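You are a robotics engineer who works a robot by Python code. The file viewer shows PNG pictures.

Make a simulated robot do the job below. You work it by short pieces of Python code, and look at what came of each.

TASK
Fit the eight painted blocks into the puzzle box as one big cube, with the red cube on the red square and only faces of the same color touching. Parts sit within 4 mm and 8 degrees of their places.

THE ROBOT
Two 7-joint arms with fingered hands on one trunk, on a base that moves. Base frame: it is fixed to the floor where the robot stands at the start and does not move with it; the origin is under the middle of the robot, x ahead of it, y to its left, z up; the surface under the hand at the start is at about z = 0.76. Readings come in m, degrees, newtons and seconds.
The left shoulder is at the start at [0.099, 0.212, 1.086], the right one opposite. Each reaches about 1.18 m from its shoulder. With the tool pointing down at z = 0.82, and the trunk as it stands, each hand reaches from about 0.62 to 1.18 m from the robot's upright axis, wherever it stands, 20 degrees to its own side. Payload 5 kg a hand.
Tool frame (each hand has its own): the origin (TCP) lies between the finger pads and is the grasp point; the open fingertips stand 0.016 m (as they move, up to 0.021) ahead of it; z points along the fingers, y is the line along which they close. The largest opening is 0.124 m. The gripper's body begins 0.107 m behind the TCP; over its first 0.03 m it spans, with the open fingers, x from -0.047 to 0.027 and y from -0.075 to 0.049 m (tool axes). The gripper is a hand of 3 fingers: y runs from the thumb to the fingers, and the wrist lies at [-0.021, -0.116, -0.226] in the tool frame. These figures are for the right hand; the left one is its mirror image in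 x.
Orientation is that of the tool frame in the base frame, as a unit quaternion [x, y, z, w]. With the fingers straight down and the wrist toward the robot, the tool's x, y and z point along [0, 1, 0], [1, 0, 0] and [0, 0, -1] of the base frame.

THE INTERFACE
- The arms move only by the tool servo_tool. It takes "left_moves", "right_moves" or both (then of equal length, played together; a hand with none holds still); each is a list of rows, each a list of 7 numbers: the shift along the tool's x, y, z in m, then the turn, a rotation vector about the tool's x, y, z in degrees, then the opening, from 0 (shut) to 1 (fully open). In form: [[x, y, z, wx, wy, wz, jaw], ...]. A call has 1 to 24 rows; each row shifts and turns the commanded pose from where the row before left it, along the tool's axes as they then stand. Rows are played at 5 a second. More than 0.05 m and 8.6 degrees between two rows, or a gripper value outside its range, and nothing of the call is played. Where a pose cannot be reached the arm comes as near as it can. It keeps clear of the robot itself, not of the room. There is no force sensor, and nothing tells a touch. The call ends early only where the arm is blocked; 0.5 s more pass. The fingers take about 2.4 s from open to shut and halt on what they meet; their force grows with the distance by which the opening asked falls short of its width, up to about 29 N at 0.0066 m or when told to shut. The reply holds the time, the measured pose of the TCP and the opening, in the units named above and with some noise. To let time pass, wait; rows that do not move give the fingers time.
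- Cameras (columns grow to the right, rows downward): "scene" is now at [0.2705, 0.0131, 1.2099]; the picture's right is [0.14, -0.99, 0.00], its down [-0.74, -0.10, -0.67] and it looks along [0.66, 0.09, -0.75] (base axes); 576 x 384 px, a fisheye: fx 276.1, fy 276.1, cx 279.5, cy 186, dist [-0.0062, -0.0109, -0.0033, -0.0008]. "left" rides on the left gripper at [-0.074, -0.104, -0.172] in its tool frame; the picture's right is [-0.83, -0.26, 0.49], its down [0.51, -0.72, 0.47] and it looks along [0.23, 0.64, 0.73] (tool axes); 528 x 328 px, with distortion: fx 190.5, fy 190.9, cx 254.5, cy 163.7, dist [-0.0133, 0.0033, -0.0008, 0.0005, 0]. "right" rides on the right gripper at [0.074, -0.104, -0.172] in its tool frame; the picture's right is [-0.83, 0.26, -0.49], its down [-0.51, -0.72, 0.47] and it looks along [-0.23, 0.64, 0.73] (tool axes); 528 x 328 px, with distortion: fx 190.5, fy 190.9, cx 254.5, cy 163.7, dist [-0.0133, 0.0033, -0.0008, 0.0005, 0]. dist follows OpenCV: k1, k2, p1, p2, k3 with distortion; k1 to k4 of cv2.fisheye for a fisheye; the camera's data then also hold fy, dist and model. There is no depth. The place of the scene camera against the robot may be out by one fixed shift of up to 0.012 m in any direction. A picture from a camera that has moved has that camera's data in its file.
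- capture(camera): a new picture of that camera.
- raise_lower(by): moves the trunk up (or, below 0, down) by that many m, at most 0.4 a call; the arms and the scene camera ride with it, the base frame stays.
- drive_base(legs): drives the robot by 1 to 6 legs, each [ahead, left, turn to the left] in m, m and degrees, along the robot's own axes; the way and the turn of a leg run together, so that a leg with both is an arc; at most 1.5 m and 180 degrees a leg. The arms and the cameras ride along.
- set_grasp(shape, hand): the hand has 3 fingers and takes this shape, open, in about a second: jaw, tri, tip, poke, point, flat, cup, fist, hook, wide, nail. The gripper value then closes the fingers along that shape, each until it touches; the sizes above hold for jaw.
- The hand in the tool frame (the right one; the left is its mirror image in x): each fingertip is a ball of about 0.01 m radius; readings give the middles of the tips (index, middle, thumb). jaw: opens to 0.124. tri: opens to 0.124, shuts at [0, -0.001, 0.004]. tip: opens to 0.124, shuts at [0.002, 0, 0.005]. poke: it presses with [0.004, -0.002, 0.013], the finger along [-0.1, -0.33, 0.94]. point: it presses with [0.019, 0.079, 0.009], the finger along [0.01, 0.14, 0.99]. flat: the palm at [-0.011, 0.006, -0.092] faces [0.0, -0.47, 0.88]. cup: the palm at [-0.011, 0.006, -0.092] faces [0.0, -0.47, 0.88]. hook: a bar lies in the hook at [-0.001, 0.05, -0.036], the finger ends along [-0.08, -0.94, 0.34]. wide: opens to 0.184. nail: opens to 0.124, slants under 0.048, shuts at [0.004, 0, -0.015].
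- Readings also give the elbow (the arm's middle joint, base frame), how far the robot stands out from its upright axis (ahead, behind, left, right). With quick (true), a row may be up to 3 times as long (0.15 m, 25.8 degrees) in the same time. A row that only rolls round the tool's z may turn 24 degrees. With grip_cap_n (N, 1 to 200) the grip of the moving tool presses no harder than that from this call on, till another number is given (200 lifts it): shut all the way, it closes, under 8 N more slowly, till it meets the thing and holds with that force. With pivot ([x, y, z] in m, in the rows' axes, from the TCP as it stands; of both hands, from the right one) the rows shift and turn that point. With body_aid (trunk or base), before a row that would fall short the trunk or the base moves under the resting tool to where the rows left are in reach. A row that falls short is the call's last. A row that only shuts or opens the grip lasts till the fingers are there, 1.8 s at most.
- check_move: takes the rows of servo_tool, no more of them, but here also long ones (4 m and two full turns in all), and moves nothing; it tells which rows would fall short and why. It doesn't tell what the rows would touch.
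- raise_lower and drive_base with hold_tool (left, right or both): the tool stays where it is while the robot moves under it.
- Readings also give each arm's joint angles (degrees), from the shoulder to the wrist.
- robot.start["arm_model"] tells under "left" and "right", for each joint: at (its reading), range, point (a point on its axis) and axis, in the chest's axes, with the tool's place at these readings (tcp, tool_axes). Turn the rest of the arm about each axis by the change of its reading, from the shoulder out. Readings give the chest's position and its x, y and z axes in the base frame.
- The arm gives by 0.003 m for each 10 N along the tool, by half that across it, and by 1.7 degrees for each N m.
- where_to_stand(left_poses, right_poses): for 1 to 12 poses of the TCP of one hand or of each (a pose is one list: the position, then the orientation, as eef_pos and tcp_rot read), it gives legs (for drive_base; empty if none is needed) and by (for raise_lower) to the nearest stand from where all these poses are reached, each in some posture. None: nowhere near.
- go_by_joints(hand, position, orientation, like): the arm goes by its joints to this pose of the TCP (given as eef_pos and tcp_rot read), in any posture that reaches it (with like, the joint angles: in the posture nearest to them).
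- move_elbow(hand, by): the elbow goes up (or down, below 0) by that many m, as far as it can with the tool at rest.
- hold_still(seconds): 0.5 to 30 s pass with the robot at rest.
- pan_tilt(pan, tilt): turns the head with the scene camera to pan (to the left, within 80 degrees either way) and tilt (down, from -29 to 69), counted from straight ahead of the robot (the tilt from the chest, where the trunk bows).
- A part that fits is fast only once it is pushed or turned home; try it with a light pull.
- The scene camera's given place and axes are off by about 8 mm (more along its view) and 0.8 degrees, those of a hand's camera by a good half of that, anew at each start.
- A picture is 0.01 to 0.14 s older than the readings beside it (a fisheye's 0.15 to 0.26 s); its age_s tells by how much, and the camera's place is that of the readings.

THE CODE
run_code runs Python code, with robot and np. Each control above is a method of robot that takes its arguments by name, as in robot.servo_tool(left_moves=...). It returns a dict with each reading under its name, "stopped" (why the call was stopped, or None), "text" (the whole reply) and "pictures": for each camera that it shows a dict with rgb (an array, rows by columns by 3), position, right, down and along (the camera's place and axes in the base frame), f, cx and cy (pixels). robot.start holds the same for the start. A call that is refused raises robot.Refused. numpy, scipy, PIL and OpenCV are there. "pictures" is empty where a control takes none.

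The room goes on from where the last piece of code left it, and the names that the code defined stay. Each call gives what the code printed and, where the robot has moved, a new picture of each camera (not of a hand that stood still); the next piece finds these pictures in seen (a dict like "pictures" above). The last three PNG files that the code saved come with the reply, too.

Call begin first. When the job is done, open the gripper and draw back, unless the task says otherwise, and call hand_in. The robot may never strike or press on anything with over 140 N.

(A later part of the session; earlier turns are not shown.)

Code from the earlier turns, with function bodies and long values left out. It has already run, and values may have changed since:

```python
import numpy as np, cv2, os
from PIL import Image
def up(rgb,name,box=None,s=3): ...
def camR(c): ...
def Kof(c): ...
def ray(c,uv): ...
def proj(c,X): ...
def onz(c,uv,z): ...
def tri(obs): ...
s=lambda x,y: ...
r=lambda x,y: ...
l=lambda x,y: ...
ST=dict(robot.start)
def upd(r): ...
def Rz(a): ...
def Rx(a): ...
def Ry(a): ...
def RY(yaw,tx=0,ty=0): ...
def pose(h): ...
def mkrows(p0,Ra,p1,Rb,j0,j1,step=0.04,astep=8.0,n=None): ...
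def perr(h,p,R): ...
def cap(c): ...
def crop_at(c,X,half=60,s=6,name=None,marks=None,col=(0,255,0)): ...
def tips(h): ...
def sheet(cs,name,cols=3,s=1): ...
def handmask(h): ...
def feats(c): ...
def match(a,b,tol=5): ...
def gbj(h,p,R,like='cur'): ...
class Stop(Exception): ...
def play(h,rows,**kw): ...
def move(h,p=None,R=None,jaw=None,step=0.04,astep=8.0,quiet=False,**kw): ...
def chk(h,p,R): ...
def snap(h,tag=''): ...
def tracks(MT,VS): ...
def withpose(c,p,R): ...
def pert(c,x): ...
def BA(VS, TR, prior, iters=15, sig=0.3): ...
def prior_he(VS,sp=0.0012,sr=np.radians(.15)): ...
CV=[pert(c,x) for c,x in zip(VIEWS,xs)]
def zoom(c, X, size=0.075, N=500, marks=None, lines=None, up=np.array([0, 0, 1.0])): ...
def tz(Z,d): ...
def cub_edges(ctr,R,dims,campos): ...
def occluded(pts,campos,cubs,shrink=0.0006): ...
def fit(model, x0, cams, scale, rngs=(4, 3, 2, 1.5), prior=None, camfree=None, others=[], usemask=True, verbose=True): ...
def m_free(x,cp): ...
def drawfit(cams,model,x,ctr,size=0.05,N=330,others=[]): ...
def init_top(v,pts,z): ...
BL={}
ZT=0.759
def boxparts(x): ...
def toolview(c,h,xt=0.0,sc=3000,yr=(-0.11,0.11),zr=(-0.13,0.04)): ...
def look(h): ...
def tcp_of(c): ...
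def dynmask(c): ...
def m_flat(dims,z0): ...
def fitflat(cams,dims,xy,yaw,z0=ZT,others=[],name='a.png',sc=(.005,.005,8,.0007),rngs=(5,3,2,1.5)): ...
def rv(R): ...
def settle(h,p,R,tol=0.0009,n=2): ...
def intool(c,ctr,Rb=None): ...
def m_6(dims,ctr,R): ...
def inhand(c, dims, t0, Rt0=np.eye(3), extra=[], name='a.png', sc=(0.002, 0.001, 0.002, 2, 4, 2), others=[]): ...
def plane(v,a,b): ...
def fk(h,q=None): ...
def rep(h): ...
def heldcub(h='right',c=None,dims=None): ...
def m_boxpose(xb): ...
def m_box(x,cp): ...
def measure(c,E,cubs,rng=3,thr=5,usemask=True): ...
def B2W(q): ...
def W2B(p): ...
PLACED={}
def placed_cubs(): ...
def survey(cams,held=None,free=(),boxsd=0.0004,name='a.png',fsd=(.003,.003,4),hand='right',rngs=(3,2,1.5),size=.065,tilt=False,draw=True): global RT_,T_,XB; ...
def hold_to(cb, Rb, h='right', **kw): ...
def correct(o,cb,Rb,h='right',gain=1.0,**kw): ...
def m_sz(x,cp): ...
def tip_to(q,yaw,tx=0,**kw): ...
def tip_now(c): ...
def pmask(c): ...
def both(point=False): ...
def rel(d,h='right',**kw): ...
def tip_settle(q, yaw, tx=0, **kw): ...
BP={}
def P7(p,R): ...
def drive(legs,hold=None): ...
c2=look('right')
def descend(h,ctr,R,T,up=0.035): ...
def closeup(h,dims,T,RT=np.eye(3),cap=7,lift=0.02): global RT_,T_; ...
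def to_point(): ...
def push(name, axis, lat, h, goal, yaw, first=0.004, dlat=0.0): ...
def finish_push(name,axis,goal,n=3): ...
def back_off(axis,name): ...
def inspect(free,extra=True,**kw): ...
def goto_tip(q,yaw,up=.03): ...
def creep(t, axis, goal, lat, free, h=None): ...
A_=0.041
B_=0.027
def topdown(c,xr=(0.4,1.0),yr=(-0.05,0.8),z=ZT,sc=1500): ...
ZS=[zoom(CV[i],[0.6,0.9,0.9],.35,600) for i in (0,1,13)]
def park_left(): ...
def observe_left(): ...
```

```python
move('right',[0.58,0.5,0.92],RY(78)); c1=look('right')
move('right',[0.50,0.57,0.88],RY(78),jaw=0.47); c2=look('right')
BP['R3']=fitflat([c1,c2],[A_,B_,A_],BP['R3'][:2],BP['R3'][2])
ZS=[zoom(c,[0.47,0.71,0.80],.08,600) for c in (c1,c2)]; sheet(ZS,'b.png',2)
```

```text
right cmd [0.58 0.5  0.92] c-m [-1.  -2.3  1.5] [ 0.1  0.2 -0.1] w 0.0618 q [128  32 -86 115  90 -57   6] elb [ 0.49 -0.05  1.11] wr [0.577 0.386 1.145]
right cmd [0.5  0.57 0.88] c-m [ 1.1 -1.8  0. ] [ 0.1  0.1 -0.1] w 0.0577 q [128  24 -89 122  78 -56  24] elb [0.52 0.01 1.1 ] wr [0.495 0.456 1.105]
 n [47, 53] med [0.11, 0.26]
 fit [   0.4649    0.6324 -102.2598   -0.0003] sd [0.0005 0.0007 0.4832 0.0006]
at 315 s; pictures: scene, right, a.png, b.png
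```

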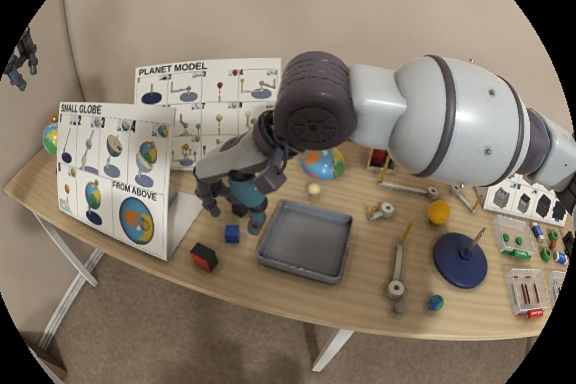

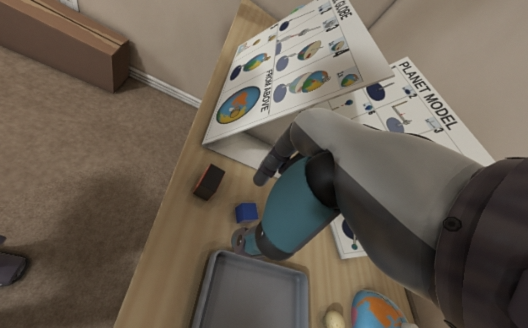

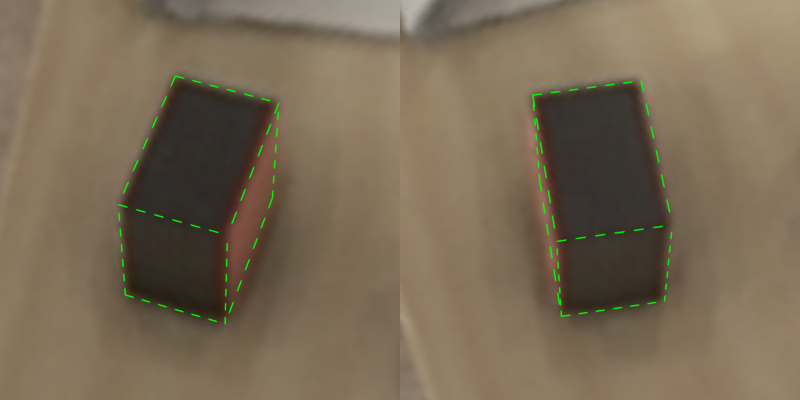

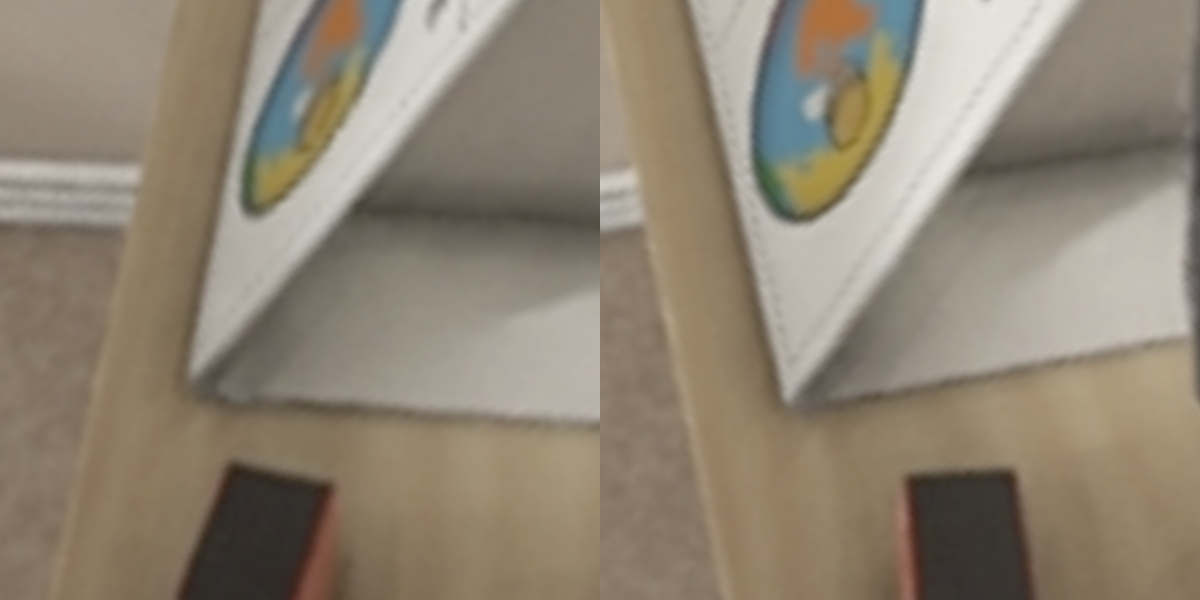

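```python
cor,_=tz(ZS,{0:(192,385),1:(188,403)}); print('sheet corner',cor,_)
assert cor[1]>0.703
x=BP['R3']; Rg=RY(x[2]+180); T=[.001,-.0005,.0155]; DIM=[B_,A_,A_]
move('right',[x[0],x[1]-.02,.85],Rg,quiet=True)
c=descend('right',[x[0],x[1],ZT+A_/2],Rg,T)
xx=fitflat([c],[A_,B_,A_],x[:2],x[2],name=None); print(intool(c,[xx[0],xx[1],ZT+A_/2]))
c=closeup('right',DIM,T)
```

```text
sheet corner [0.4382 0.7176 0.7561] 1.8
 hover err [-1.  -3.8  0.7]
right cmd [0.465  0.6289 0.7957] c-m [-0.5 -2.3  1.9] [ 0.1  0.1 -0.3] w 0.0577 q [121  16 -95 120  64 -54  32] elb [0.53 0.08 1.05] wr [0.464 0.513 1.022]
   settle err mm [-0.2  1.2  0.6] deg [ 0.1   0.14 -0.31]
   settle err mm [0.  1.1 0.6] deg [ 0.1   0.11 -0.29]
   settle err mm [-0.3 -0.6 -0.3] deg [ 0.09  0.1  -0.27]
 n [60] med [0.19]
 fit [   0.4649    0.632  -102.0364    0.0004] sd [0.0007 0.0007 0.4472 0.0007]
[ 0.0012 -0.0016  0.0158]
0.0368 [[0.0008, 0.0266, 0.0046], [-0.0128, -0.0041, -0.07], [-0.0004, -0.03, 0.0027]]
right cmd [0.4649 0.6309 0.8167] c-m [-2.1 -2.   1.6] [ 0.   0.1 -0.3] w 0.0368 q [123  16 -94 120  66 -55  32] elb [0.54 0.08 1.06] wr [0.463 0.515 1.04 ]
 n [47] med [0.05]
 in hand mm [ 1.3 -0.6 15.5] deg [ 0.3  0.9 -0.7] sd [0.2 0.4 0.6] [0.9 0.4 0.4]
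at 325 s; pictures: scene, right, a.png
```

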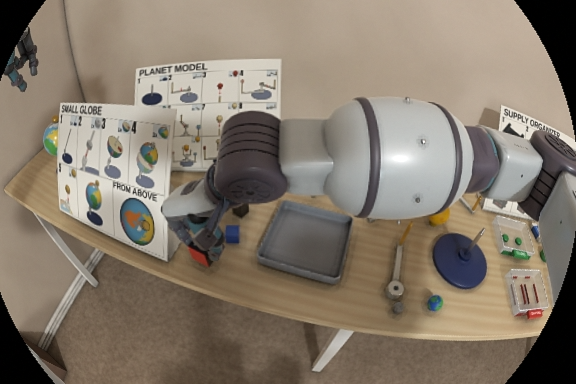

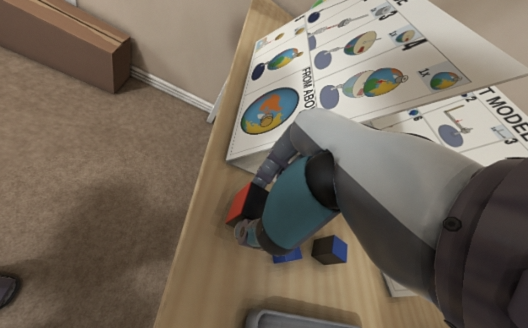

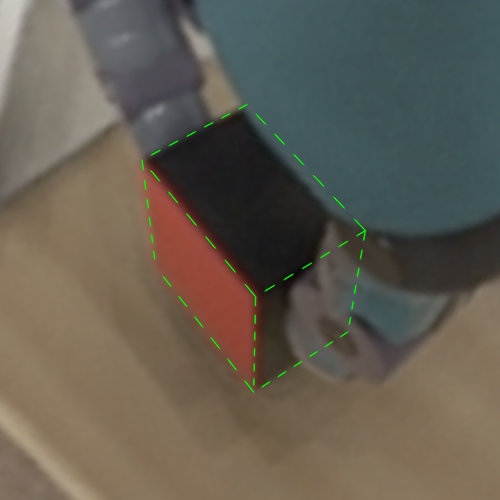

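```python
def home_drive():
    bx,by,bh=ST['robot x, y, heading']; d=Rz(-bh)@np.array([0.027-bx,0.224-by,0]); drive([[float(d[0]),float(d[1]),0]])
move('right',[0.48,0.58,0.93],step=.02,quiet=True)
move('right',[0.70,0.38,0.98],RY(85),step=.03)
home_drive()
upd(robot.pan_tilt(pan=5,tilt=38))
observe_left()
RB=RY(90,-8); tgt=np.array([-.0574,-.0695+.0205*(np.cos(np.radians(8))-np.sin(np.radians(8))),.0205*(np.cos(np.radians(8))+np.sin(np.radians(8)))]); print(tgt)
hold_to(tgt+[0,0,.13],RB,step=.03,quiet=True)
hold_to(tgt+[-.002,0,.052],RB,step=.02)
o=survey(both(),DIM,boxsd=.002); T_,RT_=o['T'],o['RT']
```

```text
right cmd [0.7  0.38 0.98] c-m [0.2 1.7 1.5] [-0.  -0.1  0. ] w 0.0373 q [128  38 -78  98 109 -69 -26] elb [ 0.46 -0.09  1.11] wr [0.711 0.261 1.204]
base [0.0282, 0.2222, -0.4] [0.5549, 0.8756, 1.1527] [0.7603, 0.2106, 0.9786]
left cmd [0.8  0.46 0.92] c-m [ 3.  -0.7  0.5] [-0.1  0.1 -0. ] w 0.0298 q [-26 118  57 128  29 -58  91] elb [0.36 0.84 1.19] wr [0.597 0.481 1.077]
[-0.0574 -0.0521  0.0232]
right cmd [0.8749 0.2789 0.8601] c-m [ 2.2 -3.   0.6] [-0.1 -0.1 -0. ] w 0.0373 q [117  25 -77  73 113 -65 -52] elb [ 0.57 -0.16  1.02] wr [0.897 0.135 1.067]
 n [200, 132] med [0.24, 0.1]
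 box shift [-1.  -0.8] -0.25
  held c [-60.5 -49.2  76.4] rot [8.5 0.5 0.8] bottom v [46.9 47.4 73.9 74.4] u [25.7 26.1 66.3 66.7] z [53.  53.2 59.  59.2] | T [ 1.8 -1.6 14. ] [-0.1  1.3 -1.2]
at 344 s; pictures: scene, right, left, a.png
```

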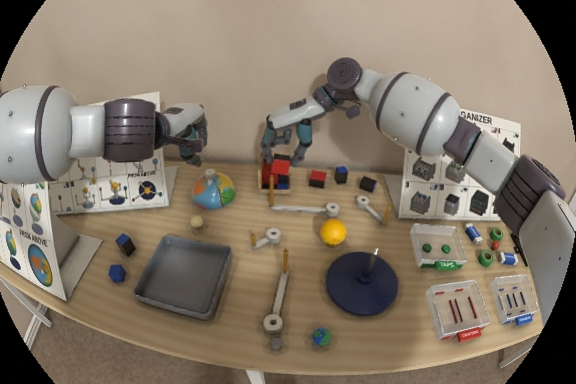

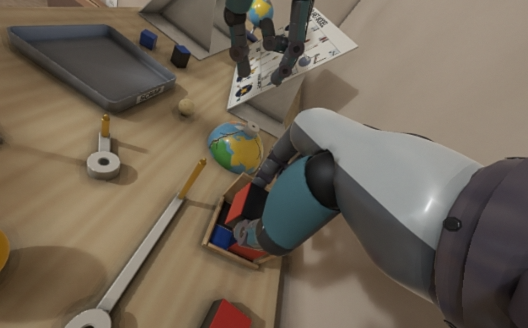

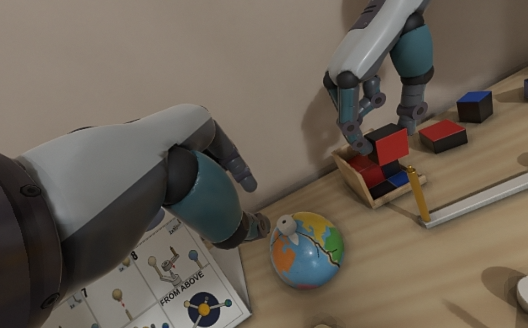

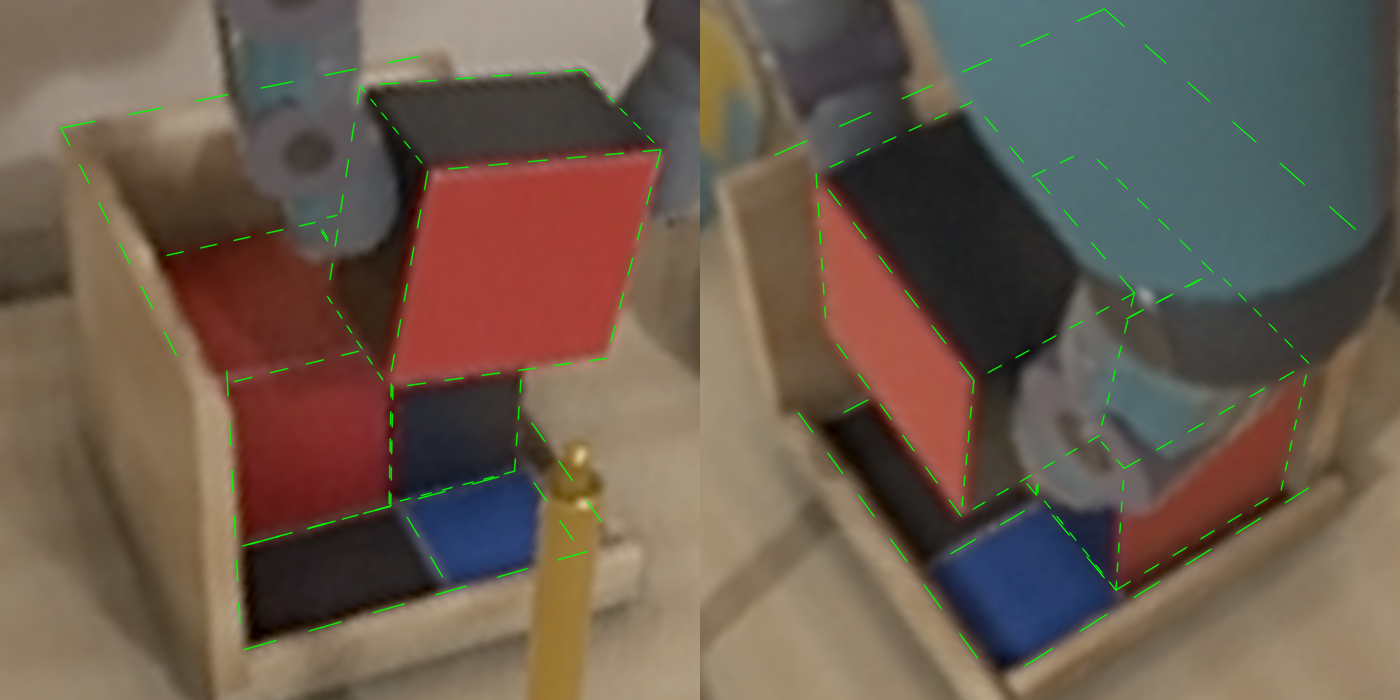

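```python
import inspect as _i
HELDSC=[.001,.001,.001,1,2.5,1]
_fit=fit
def fit(model,x0,cams,scale,**kw):
    scale=list(scale)
    if len(scale)>=10 and scale[-6:]==[.001,.001,.001,1,2.5,1]: scale[-6:]=HELDSC
    return _fit(model,x0,cams,scale,**kw)
TIGHT=[.0003,.0003,.0003,.25,.4,.25]; LOOSE=[.001,.001,.001,1,2.5,1]
correct(o,tgt+[-.0015,0,.03],RB,step=.008)
o=survey(both(),DIM,draw=False); T_,RT_=o['T'],o['RT']
HELDSC=TIGHT
correct(o,tgt+[0,0,.0105],RB,step=.005)
o=survey(both(),DIM,draw=False)
correct(o,tgt+[0,0,.009],RB,step=.005)
o=survey(both(),DIM)
```

```text
right cmd [0.8765 0.2762 0.8369] c-m [ 1.1 -1.6  1.2] [-0.1  0.1 -0.4] w 0.0373 q [116  25 -77  73 112 -64 -52] elb [ 0.57 -0.16  1.01] wr [0.896 0.132 1.044]
 n [162, 88] med [0.18, 0.12]
 box shift [ 0.3 -0.1] 0.27
  held c [-59.1 -52.9  53.2] rot [ 8.4 -0.1  0. ] bottom v [45.6 45.6 72.6 72.6] u [29.6 29.6 70.2 70.2] z [29.9 29.9 35.9 35.9] | T [ 2.  -1.8 13.3] [-0.4  1.3 -1.2]
right cmd [0.8782 0.2773 0.8174] c-m [ 1.9 -1.6  0.4] [-0.   0.3  0.1] w 0.0362 q [114  25 -77  73 110 -63 -53] elb [ 0.57 -0.16  1.  ] wr [0.897 0.135 1.025]
 n [140, 83] med [0.19, 0.16]
 box shift [ 0.3 -0.5] 0.32
  held c [-57.8 -51.3  35.2] rot [ 7.8 -0.1 -0.7] bottom v [44.  44.4 71.  71.4] u [28.  28.4 68.7 69. ] z [12.1 12.1 17.6 17.6] | T [ 2.2 -1.4 13.6] [-0.3  1.4 -0.9]
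right cmd [0.8786 0.2765 0.8143] c-m [ 2.7 -1.9  1.1] [-0.3  0.3  0.1] w 0.0363 q [114  25 -77  72 111 -63 -54] elb [ 0.57 -0.16  1.  ] wr [0.899 0.132 1.022]
 n [143, 82] med [0.19, 0.12]
 box shift [ 0.3 -0.1] 0.19
  held c [-57.5 -52.   31.2] rot [ 8.3 -0.1  0.2] bottom v [43.9 44.  70.9 71. ] u [28.7 28.8 69.3 69.4] z [ 7.9  8.  13.8 13.9] | T [ 2.2 -1.5 13.4] [-0.4  1.3 -1. ]
at 350 s; pictures: scene, right, a.png
```

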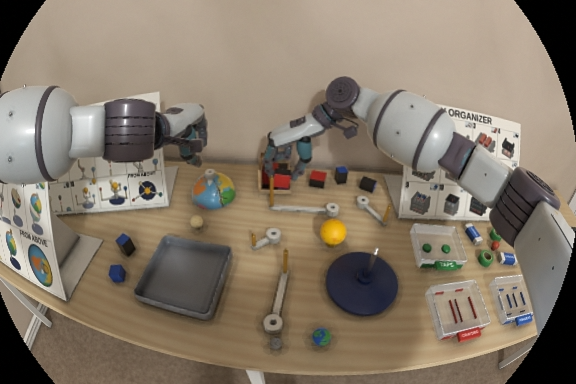

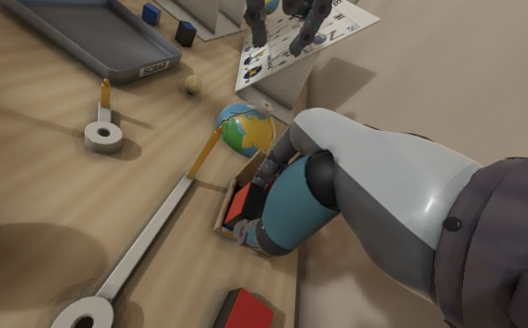

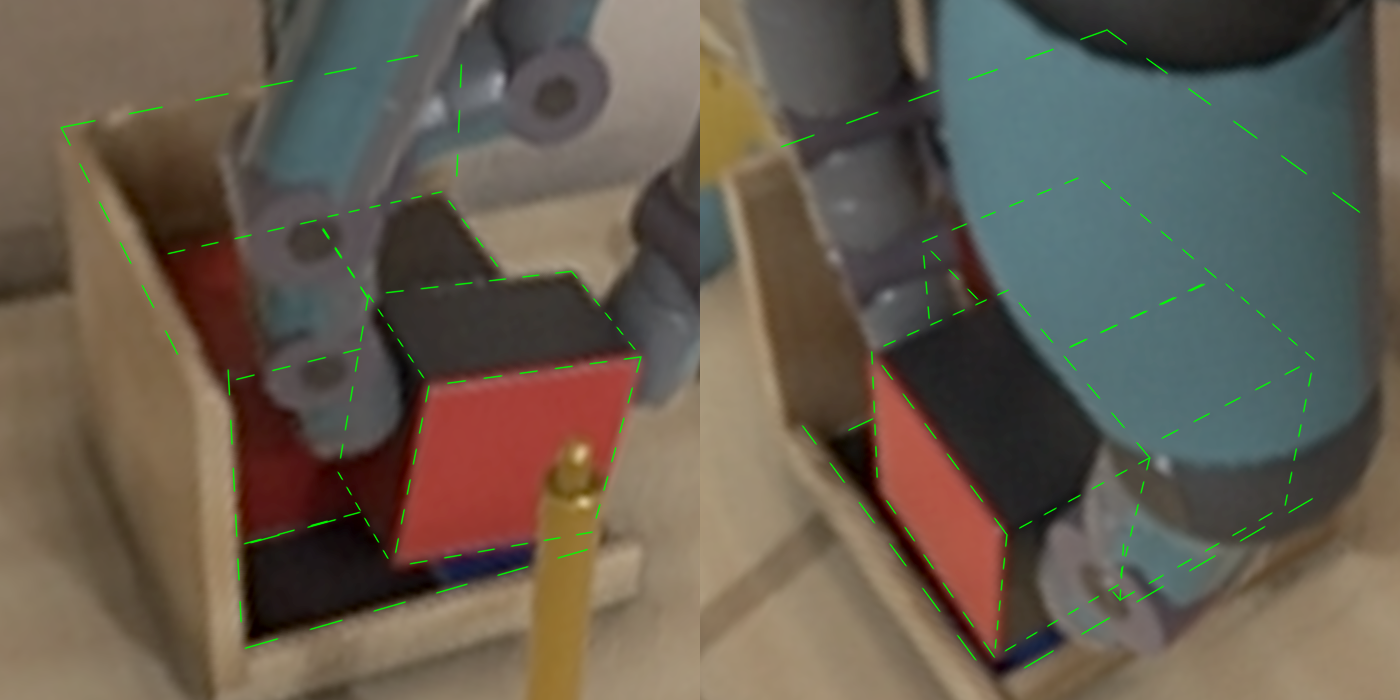

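```python
rel([0,0,-.005],step=.002,quiet=True)
o=survey(both(),DIM,name='b.png')
rel([0,0,-(o['c'][2]-tgt[2])],step=.0015,quiet=True)
o=survey(both(),DIM,draw=False)
play('right',[[0,0,0,0,0,0,0.385]]); upd(robot.hold_still(seconds=0.6)); print(ST['right_width'])
rel([0,0,.03],step=.004,quiet=True)
rel([0,-.02,.05],step=.02,quiet=True)
HELDSC=LOOSE
PLACED['R3']=dict(c=np.array([tgt[0],-.049,A_/2]),yaw=0.,dims=DIM)
to_point()
o=inspect(['R3'])
```

```text
n [144, 82] med [0.18, 0.13]
 box shift [0.4 0. ] 0.19
  held c [-56.7 -52.4  27. ] rot [ 8.3 -0.2  0.5] bottom v [42.9 43.3 69.9 70.3] u [29.1 29.3 69.6 69.9] z [3.7 3.8 9.6 9.7] | T [ 2.  -1.8 13. ] [-0.4  1.3 -1.2]
 n [145, 79] med [0.33, 0.24]
 box shift [ 0.3 -0.2] 0.05
  held c [-56.  -51.3  22.4] rot [8.3 0.2 0.4] bottom v [42.5 42.8 69.5 69.8] u [28.  28.2 68.5 68.8] z [-0.9 -0.8  5.   5.1] | T [ 1.9 -1.7 13. ] [-0.3  1.6 -1.1]
0.0453
 n [197, 237] med [0.26, 0.23]
 box shift [ 0.  -0.3] 0.08
  R3 v [42.5 69.5] u [29.7 70.7] yaw 0.0 dz 0.2 tilt [0. 0.] sd [0.3 0.2] 0.5
at 365 s; pictures: scene, right, b.png, a.png
```

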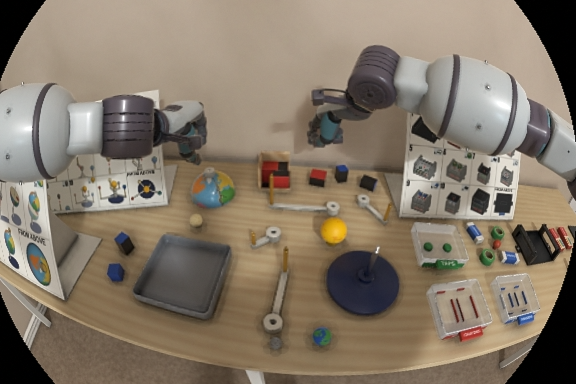

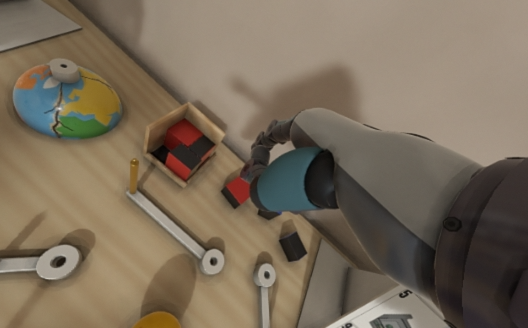

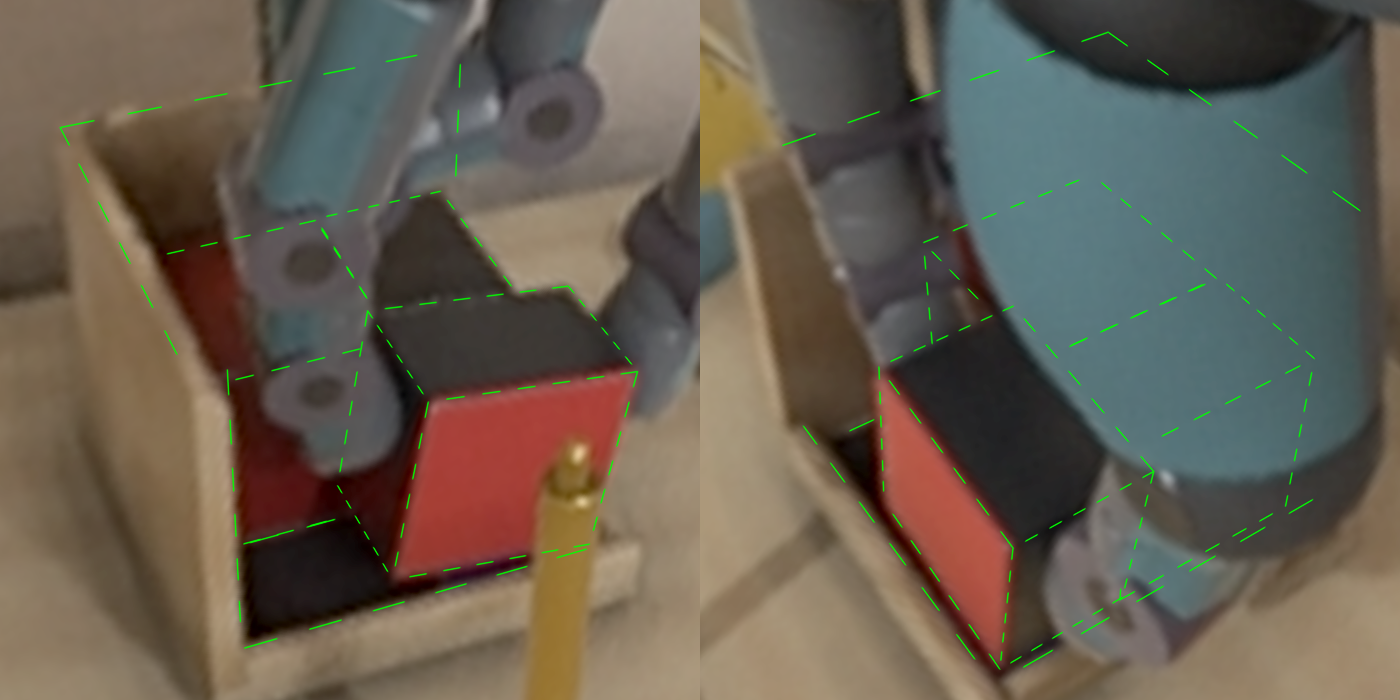

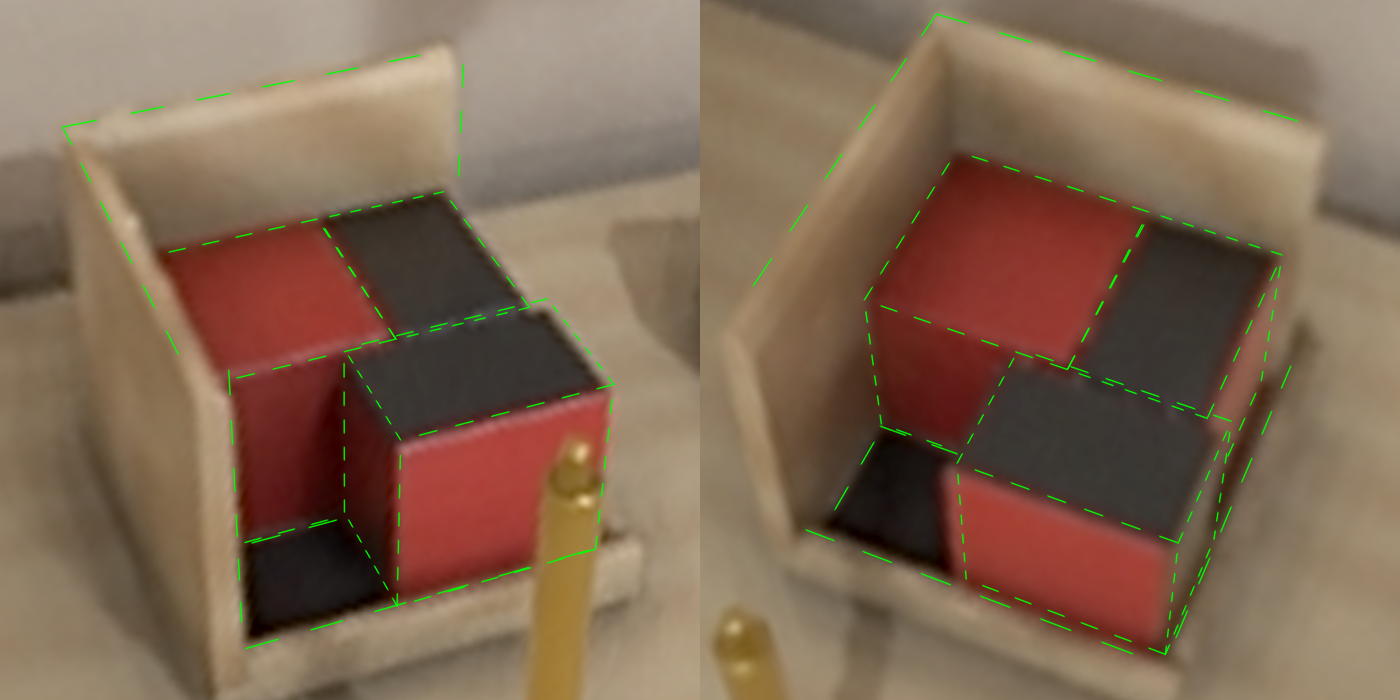

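```python
t=goto_tip([-.0565,-.088,.020],62)
rel([-.0565-t[0],.002,.020-t[2]],quiet=True)
rel([0,-.0545-(t[1]+.002),0],step=.003,quiet=True)
PLACED['R3']['c'][1]=-.0462+A_/2
o=survey(both(),free=['R3'],name='b.png'); t=tip_now(o['cams'][1]); print(t*1e3)
t=creep(t,1,-.0497,-.0565,['R3'])
rel([-.002,-.01,.002],step=.004,quiet=True); rel([-.01,-.02,.07],step=.02,quiet=True)
o=inspect(['R3'])
sheet([zoom(c,B2W([-.04,-.035,.03]),.05,750) for c in o['cams']],'c.png',2)
```

```text
n [196, 128] med [0.2, 0.19]
 box shift [-0.  -0.2] 0.2
 tip err [ 0.7 -3.8  1. ]
 n [195, 147] med [0.22, 0.19]
 box shift [ 0.2 -0.1] 0.24
 tip [-56.5 -89.4  20.8]
 n [179, 106] med [0.22, 0.18]
 box shift [-0.2  0.2] 0.19
  R3 v [41.6 68.6] u [ 4.1 45.1] yaw -1.0 dz 0.0 tilt [0. 0.] sd [0.2 0.2] 0.5
[-55.0124 -54.2318  20.3339]
 n [170, 104] med [0.19, 0.17]
 box shift [-0.2  0.2] 0.2
  R3 v [41.7 68.7] u [ 1.8 42.8] yaw -2.5 dz 0.1 tilt [-0.  0.] sd [0.2 0.2] 0.5
 tip [-56.8 -51.3  20.3]
 n [161, 94] med [0.2, 0.14]
 box shift [-0.1  0.2] 0.19
  R3 v [41.5 68.5] u [ 0.8 41.8] yaw -3.0 dz 0.0 tilt [-0.  0.] sd [0.3 0.3] 0.5
 tip [-57.6 -50.1  20.1]
 n [163, 93] med [0.18, 0.15]
 box shift [-0.   0.2] 0.24
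  R3 v [41.5 68.5] u [ 0.6 41.6] yaw -2.8 dz 0.0 tilt [-0.  0.] sd [0.3 0.2] 0.5
 tip [-57.6 -49.5  20.2]
 n [194, 257] med [0.23, 0.18]
 box shift [-0.1  0.5] 0.36
  R3 v [41.8 68.8] u [ 0.3 41.3] yaw -2.7 dz 0.3 tilt [-0.  0.] sd [0.2 0.2] 0.6
at 385 s; pictures: scene, right, b.png, a.png, c.png
```

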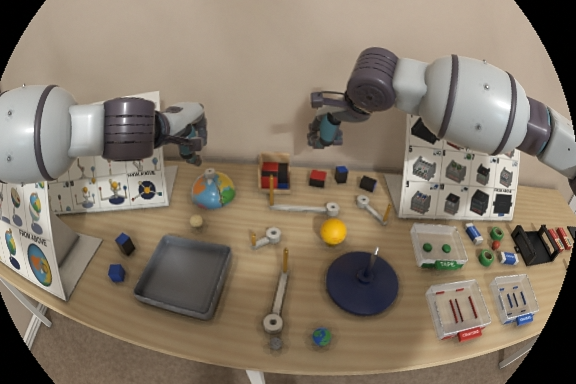

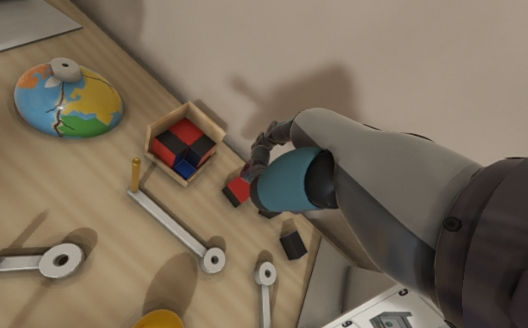

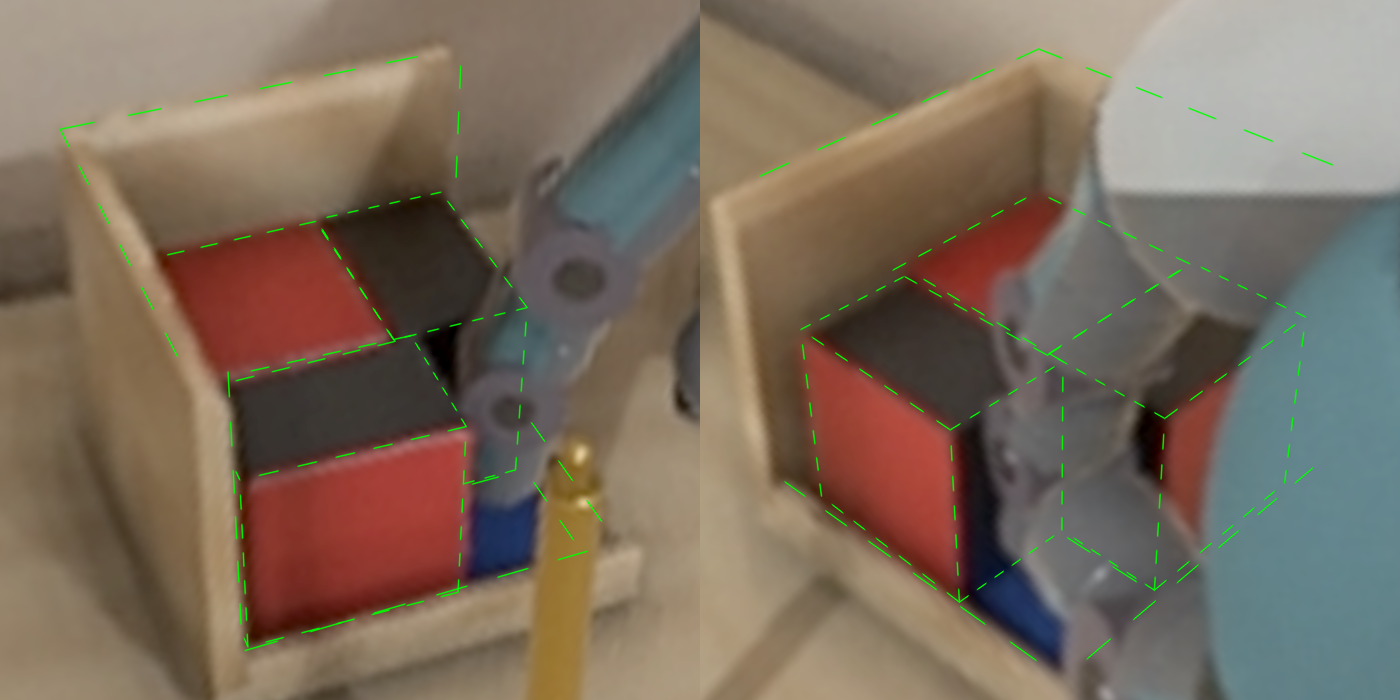

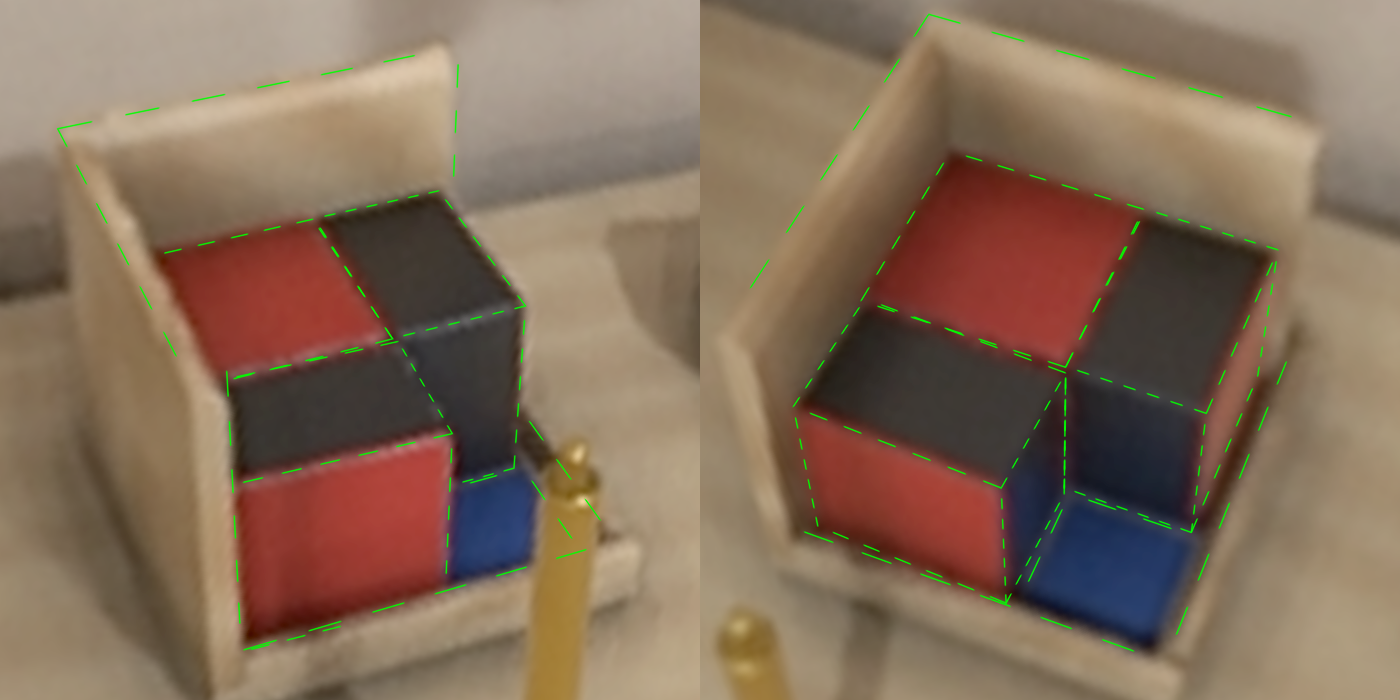

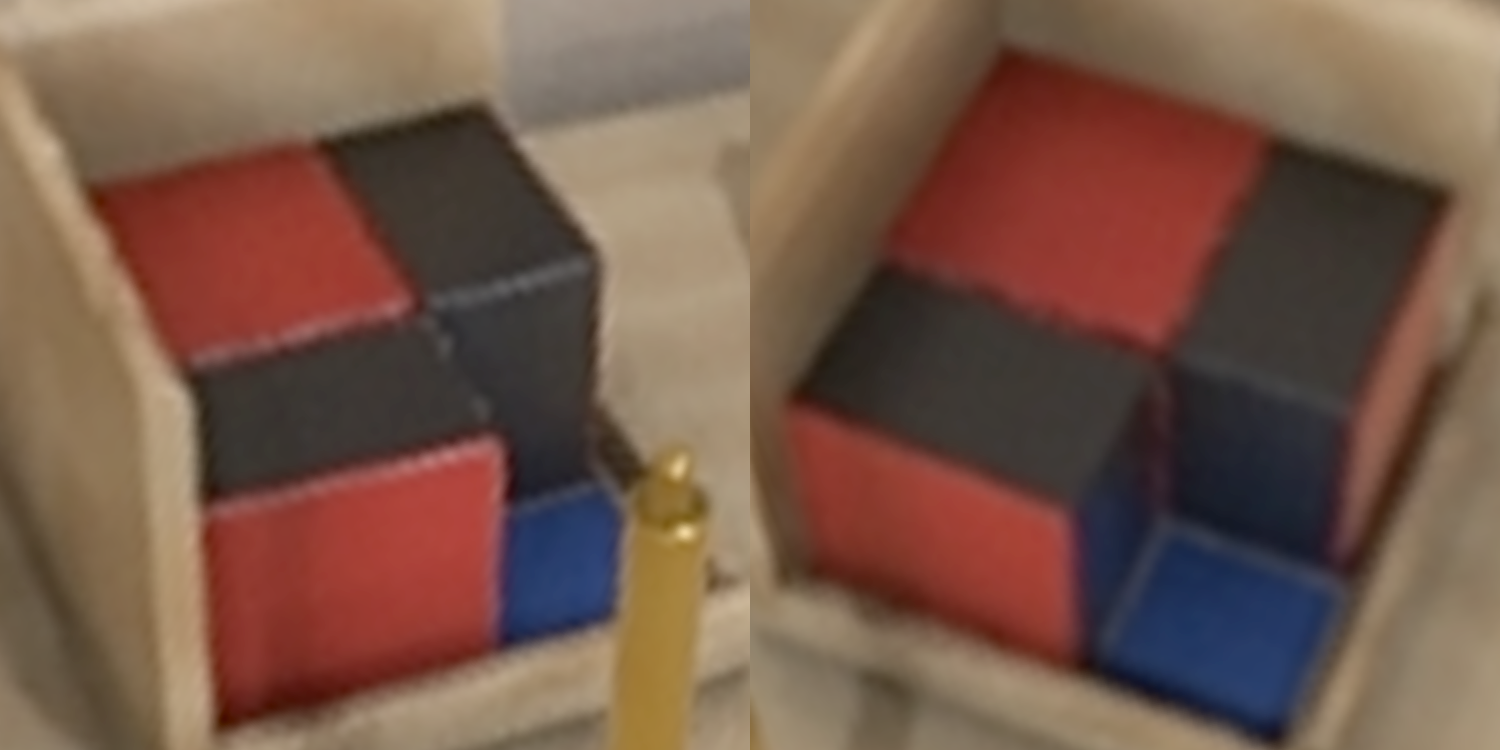

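```python
ZT=0.7603
upd(robot.set_grasp(shape='tip',hand='right')); play('right',[[0,0,0,0,0,0,0.38]])
move('right',[0.87,0.06,0.90],RY(17,-5)); c1=look('right')
move('right',[0.92,0.09,0.86],RY(17,-13)); c2=look('right')
for k,d in(('B1',[B_,B_,A_]),('R1',[A_,A_,B_])):
    BP[k]=fitflat([c1,c2],d,BL[k][:2],BL[k][3],z0=ZT,name='a.png' if k=='B1' else 'b.png',sc=(.005,.005,8,.001))
```

```text
right cmd [0.87 0.06 0.9 ] c-m [ 0.6 -1.7  1.4] [ 0.1 -0.1 -0.2] w 0.0479 q [133  50 -95 104  66 -57  45] elb [ 0.46 -0.33  1.12] wr [0.747 0.001 1.114]
right cmd [0.92 0.09 0.86] c-m [ 3.2 -0.1 -3.3] [ 0.1 -0.3 -0.2] w 0.0479 q [127  47 -95 101  53 -49  52] elb [ 0.48 -0.31  1.09] wr [0.769 0.021 1.056]
 n [46, 60] med [0.16, 0.22]
 fit [  0.9317   0.1159 -74.1903   0.0002] sd [0.0008 0.0005 0.6206 0.0008]
 n [62, 89] med [0.11, 0.12]
 fit [   0.9155    0.1817 -100.924    -0.0001] sd [0.0006 0.0005 0.3874 0.0007]
at 391 s; pictures: scene, right, a.png, b.png
```

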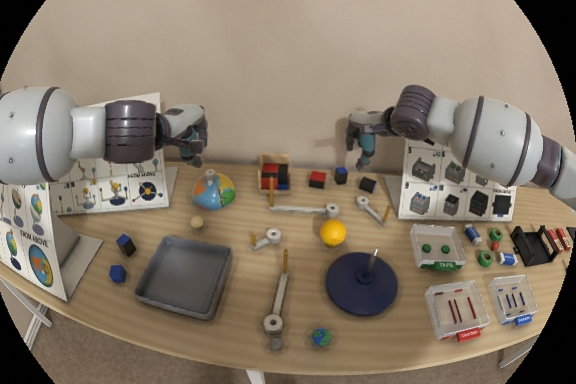

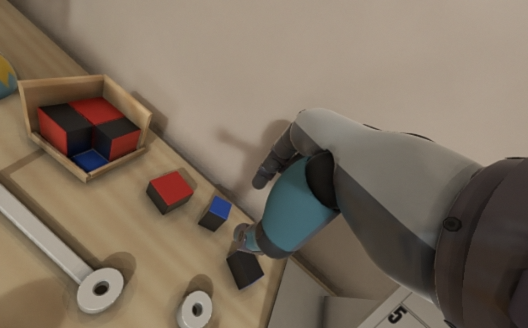

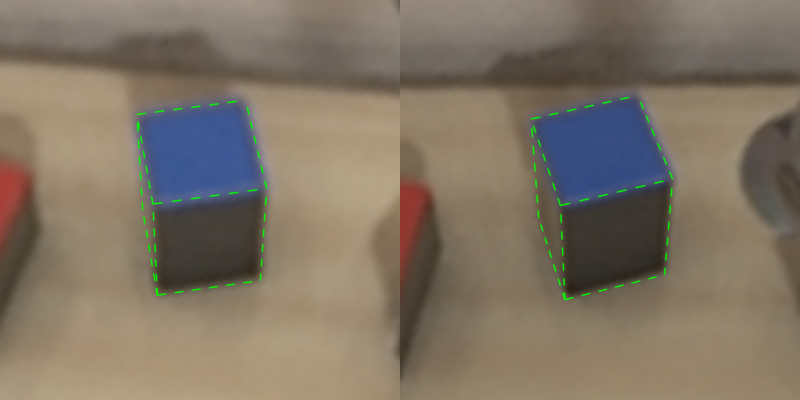

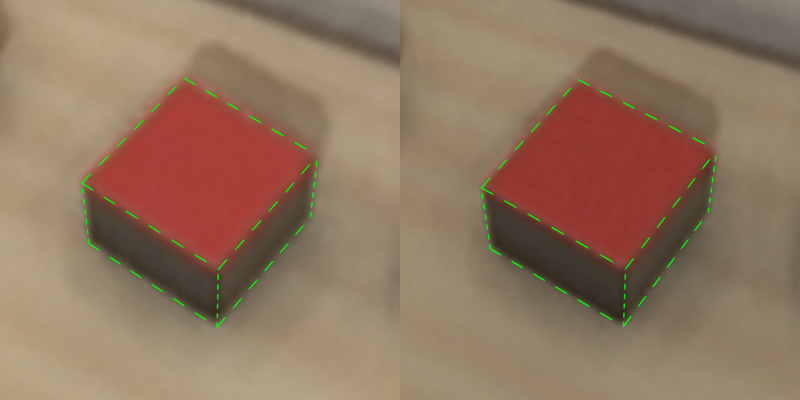

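```python
x=BP['B1']; Rg=RY(x[2]+90,-13); DIM=[B_,B_,A_]
M=np.array([.0008,-.0012,.0041]); RT0=Rx(13)
T=M+RT0@np.array([0,0,A_/2-.0045]); print(T)
c=descend('right',[x[0],x[1],ZT+A_/2],Rg,T)
xx=fitflat([c,look('left')],DIM,x[:2],x[2],z0=ZT,name='b.png'); print(intool(c,[xx[0],xx[1],ZT+A_/2]))
```

```text
[ 0.0008 -0.0048  0.0197]
 hover err [-0.1 -3.1  0.1]
right cmd [0.932  0.1121 0.8011] c-m [-0.1 -2.8  0.2] [ 0.  -0.  -0.1] w 0.0479 q [122  43 -95  97  45 -48  58] elb [ 0.5  -0.29  1.05] wr [0.779 0.051 0.993]
   settle err mm [ 0.8  0.5 -0.9] deg [ 0.05 -0.03 -0.08]
   settle err mm [-0.6  1.1  0.7] deg [ 0.02 -0.03 -0.09]
   settle err mm [-1.  -0.8  2. ] deg [ 0.11 -0.03 -0.11]
 n [60, 71] med [0.17, 0.15]
 fit [  0.9327   0.1165 -73.4605  -0.0005] sd [0.0007 0.0005 0.5079 0.0005]
[ 0.0006 -0.0044  0.0177]
at 397 s; pictures: scene, right, b.png
```

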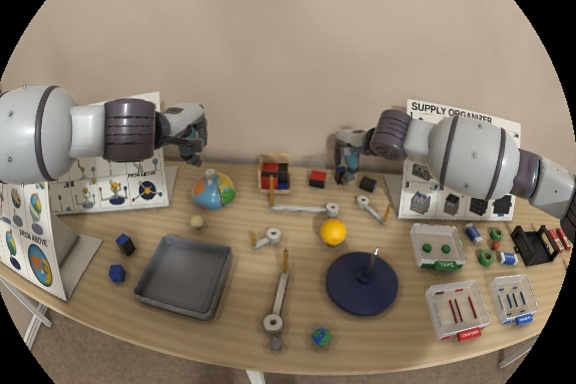

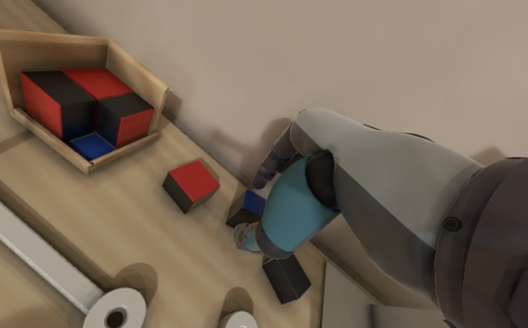

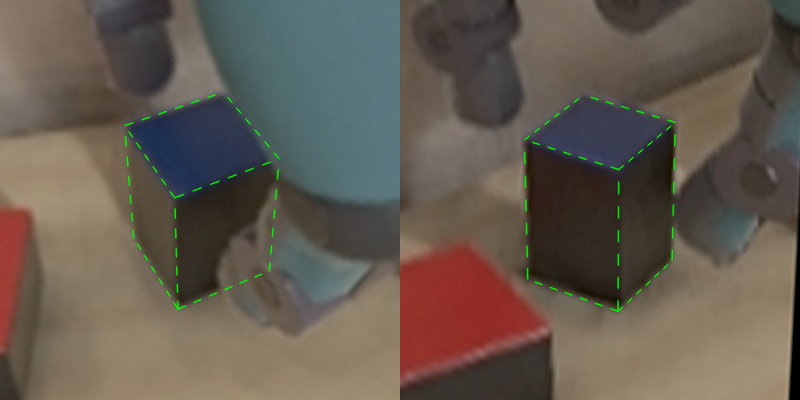

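```python
cs=[look('right'),look('left')]
m=m_flat(DIM,ZT); x_,sd,cc=fit(m,[xx[0],xx[1],xx[2],0],cs,(.002,.002,3,.0003),rngs=(3,2,1.5),camfree=(.0007,.08))
p,R=tcp_of(cc[0]); tp=p+cs[0]['tips']@R.T; print('tips above block top mm',(tp[:,2]-(ZT+x_[3]+A_))*1e3)
def circ(c,q,r):
    z=q-c['position']; z/=np.linalg.norm(z); a=np.cross(z,[0,0,1.]); a/=np.linalg.norm(a); b=np.cross(z,a)
    return [q+r*(np.cos(t)*a+np.sin(t)*b) for t in np.linspace(0,6.28,16)]
sheet([zoom(c,[x_[0],x_[1],ZT+.035],.05,700,marks=circ(c,tp[0],.0095)+circ(c,tp[2],.0095)) for c in cc],'a.png',2)
```

```text
n [61, 71] med [0.18, 0.15]
tips above block top mm [  1.2722  53.1236 -12.3545]
at 398 s; pictures: scene, a.png
```

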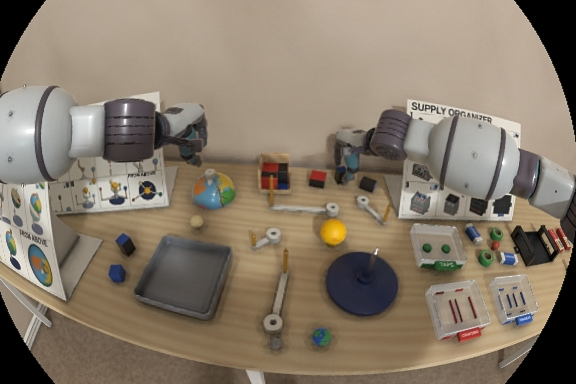

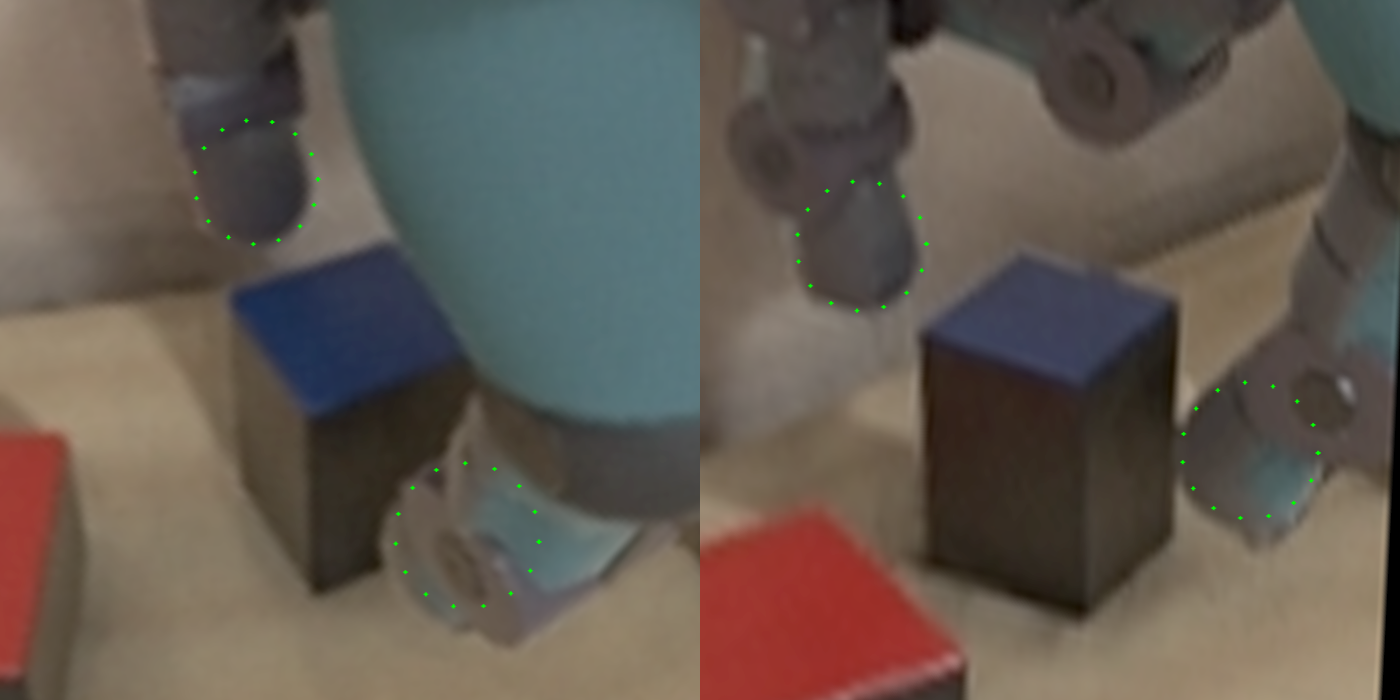

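```python
T=intool(cc[0],[x_[0],x_[1],ZT+x_[3]+A_/2]); print(T)
c=closeup('right',DIM,T,RT0,cap=5,lift=0.005)
upd(robot.hold_still(seconds=4))
c=look('right'); T_,RT_=inhand(c,DIM,T_,RT_,extra=[look('left')],sc=(.001,.001,.001,2,3,2)); print(ST['right_width'],ST['right_fingertips'])
```

```text
[ 0.0011 -0.0043  0.0187]
0.0205 [[0.0017, 0.0189, 0.0065], [-0.0127, -0.0047, -0.0676], [-0.0002, -0.0254, 0.0038]]
right cmd [0.9322 0.1136 0.806 ] c-m [ 0.6 -2.1  2.1] [ 0.  -0.  -0.1] w 0.0202 q [123  43 -96  98  46 -48  58] elb [ 0.5  -0.29  1.06] wr [0.78  0.049 0.998]
 n [47] med [0.17]
 in hand mm [ 0.9 -5.1 19.3] deg [10.   0.1 -1.3] sd [0.2 0.4 0.6] [0.7 0.5 0.6]
 n [46, 66] med [0.14, 0.17]
 in hand mm [ 0.9 -5.1 19.5] deg [ 9.5 -0.1 -1.7] sd [0.5 0.6 0.7] [0.5 0.4 0.5]
0.0201 [[0.0017, 0.0189, 0.0065], [-0.0127, -0.0047, -0.0676], [-0.0002, -0.0254, 0.0038]]
at 407 s; pictures: scene, right, a.png
```

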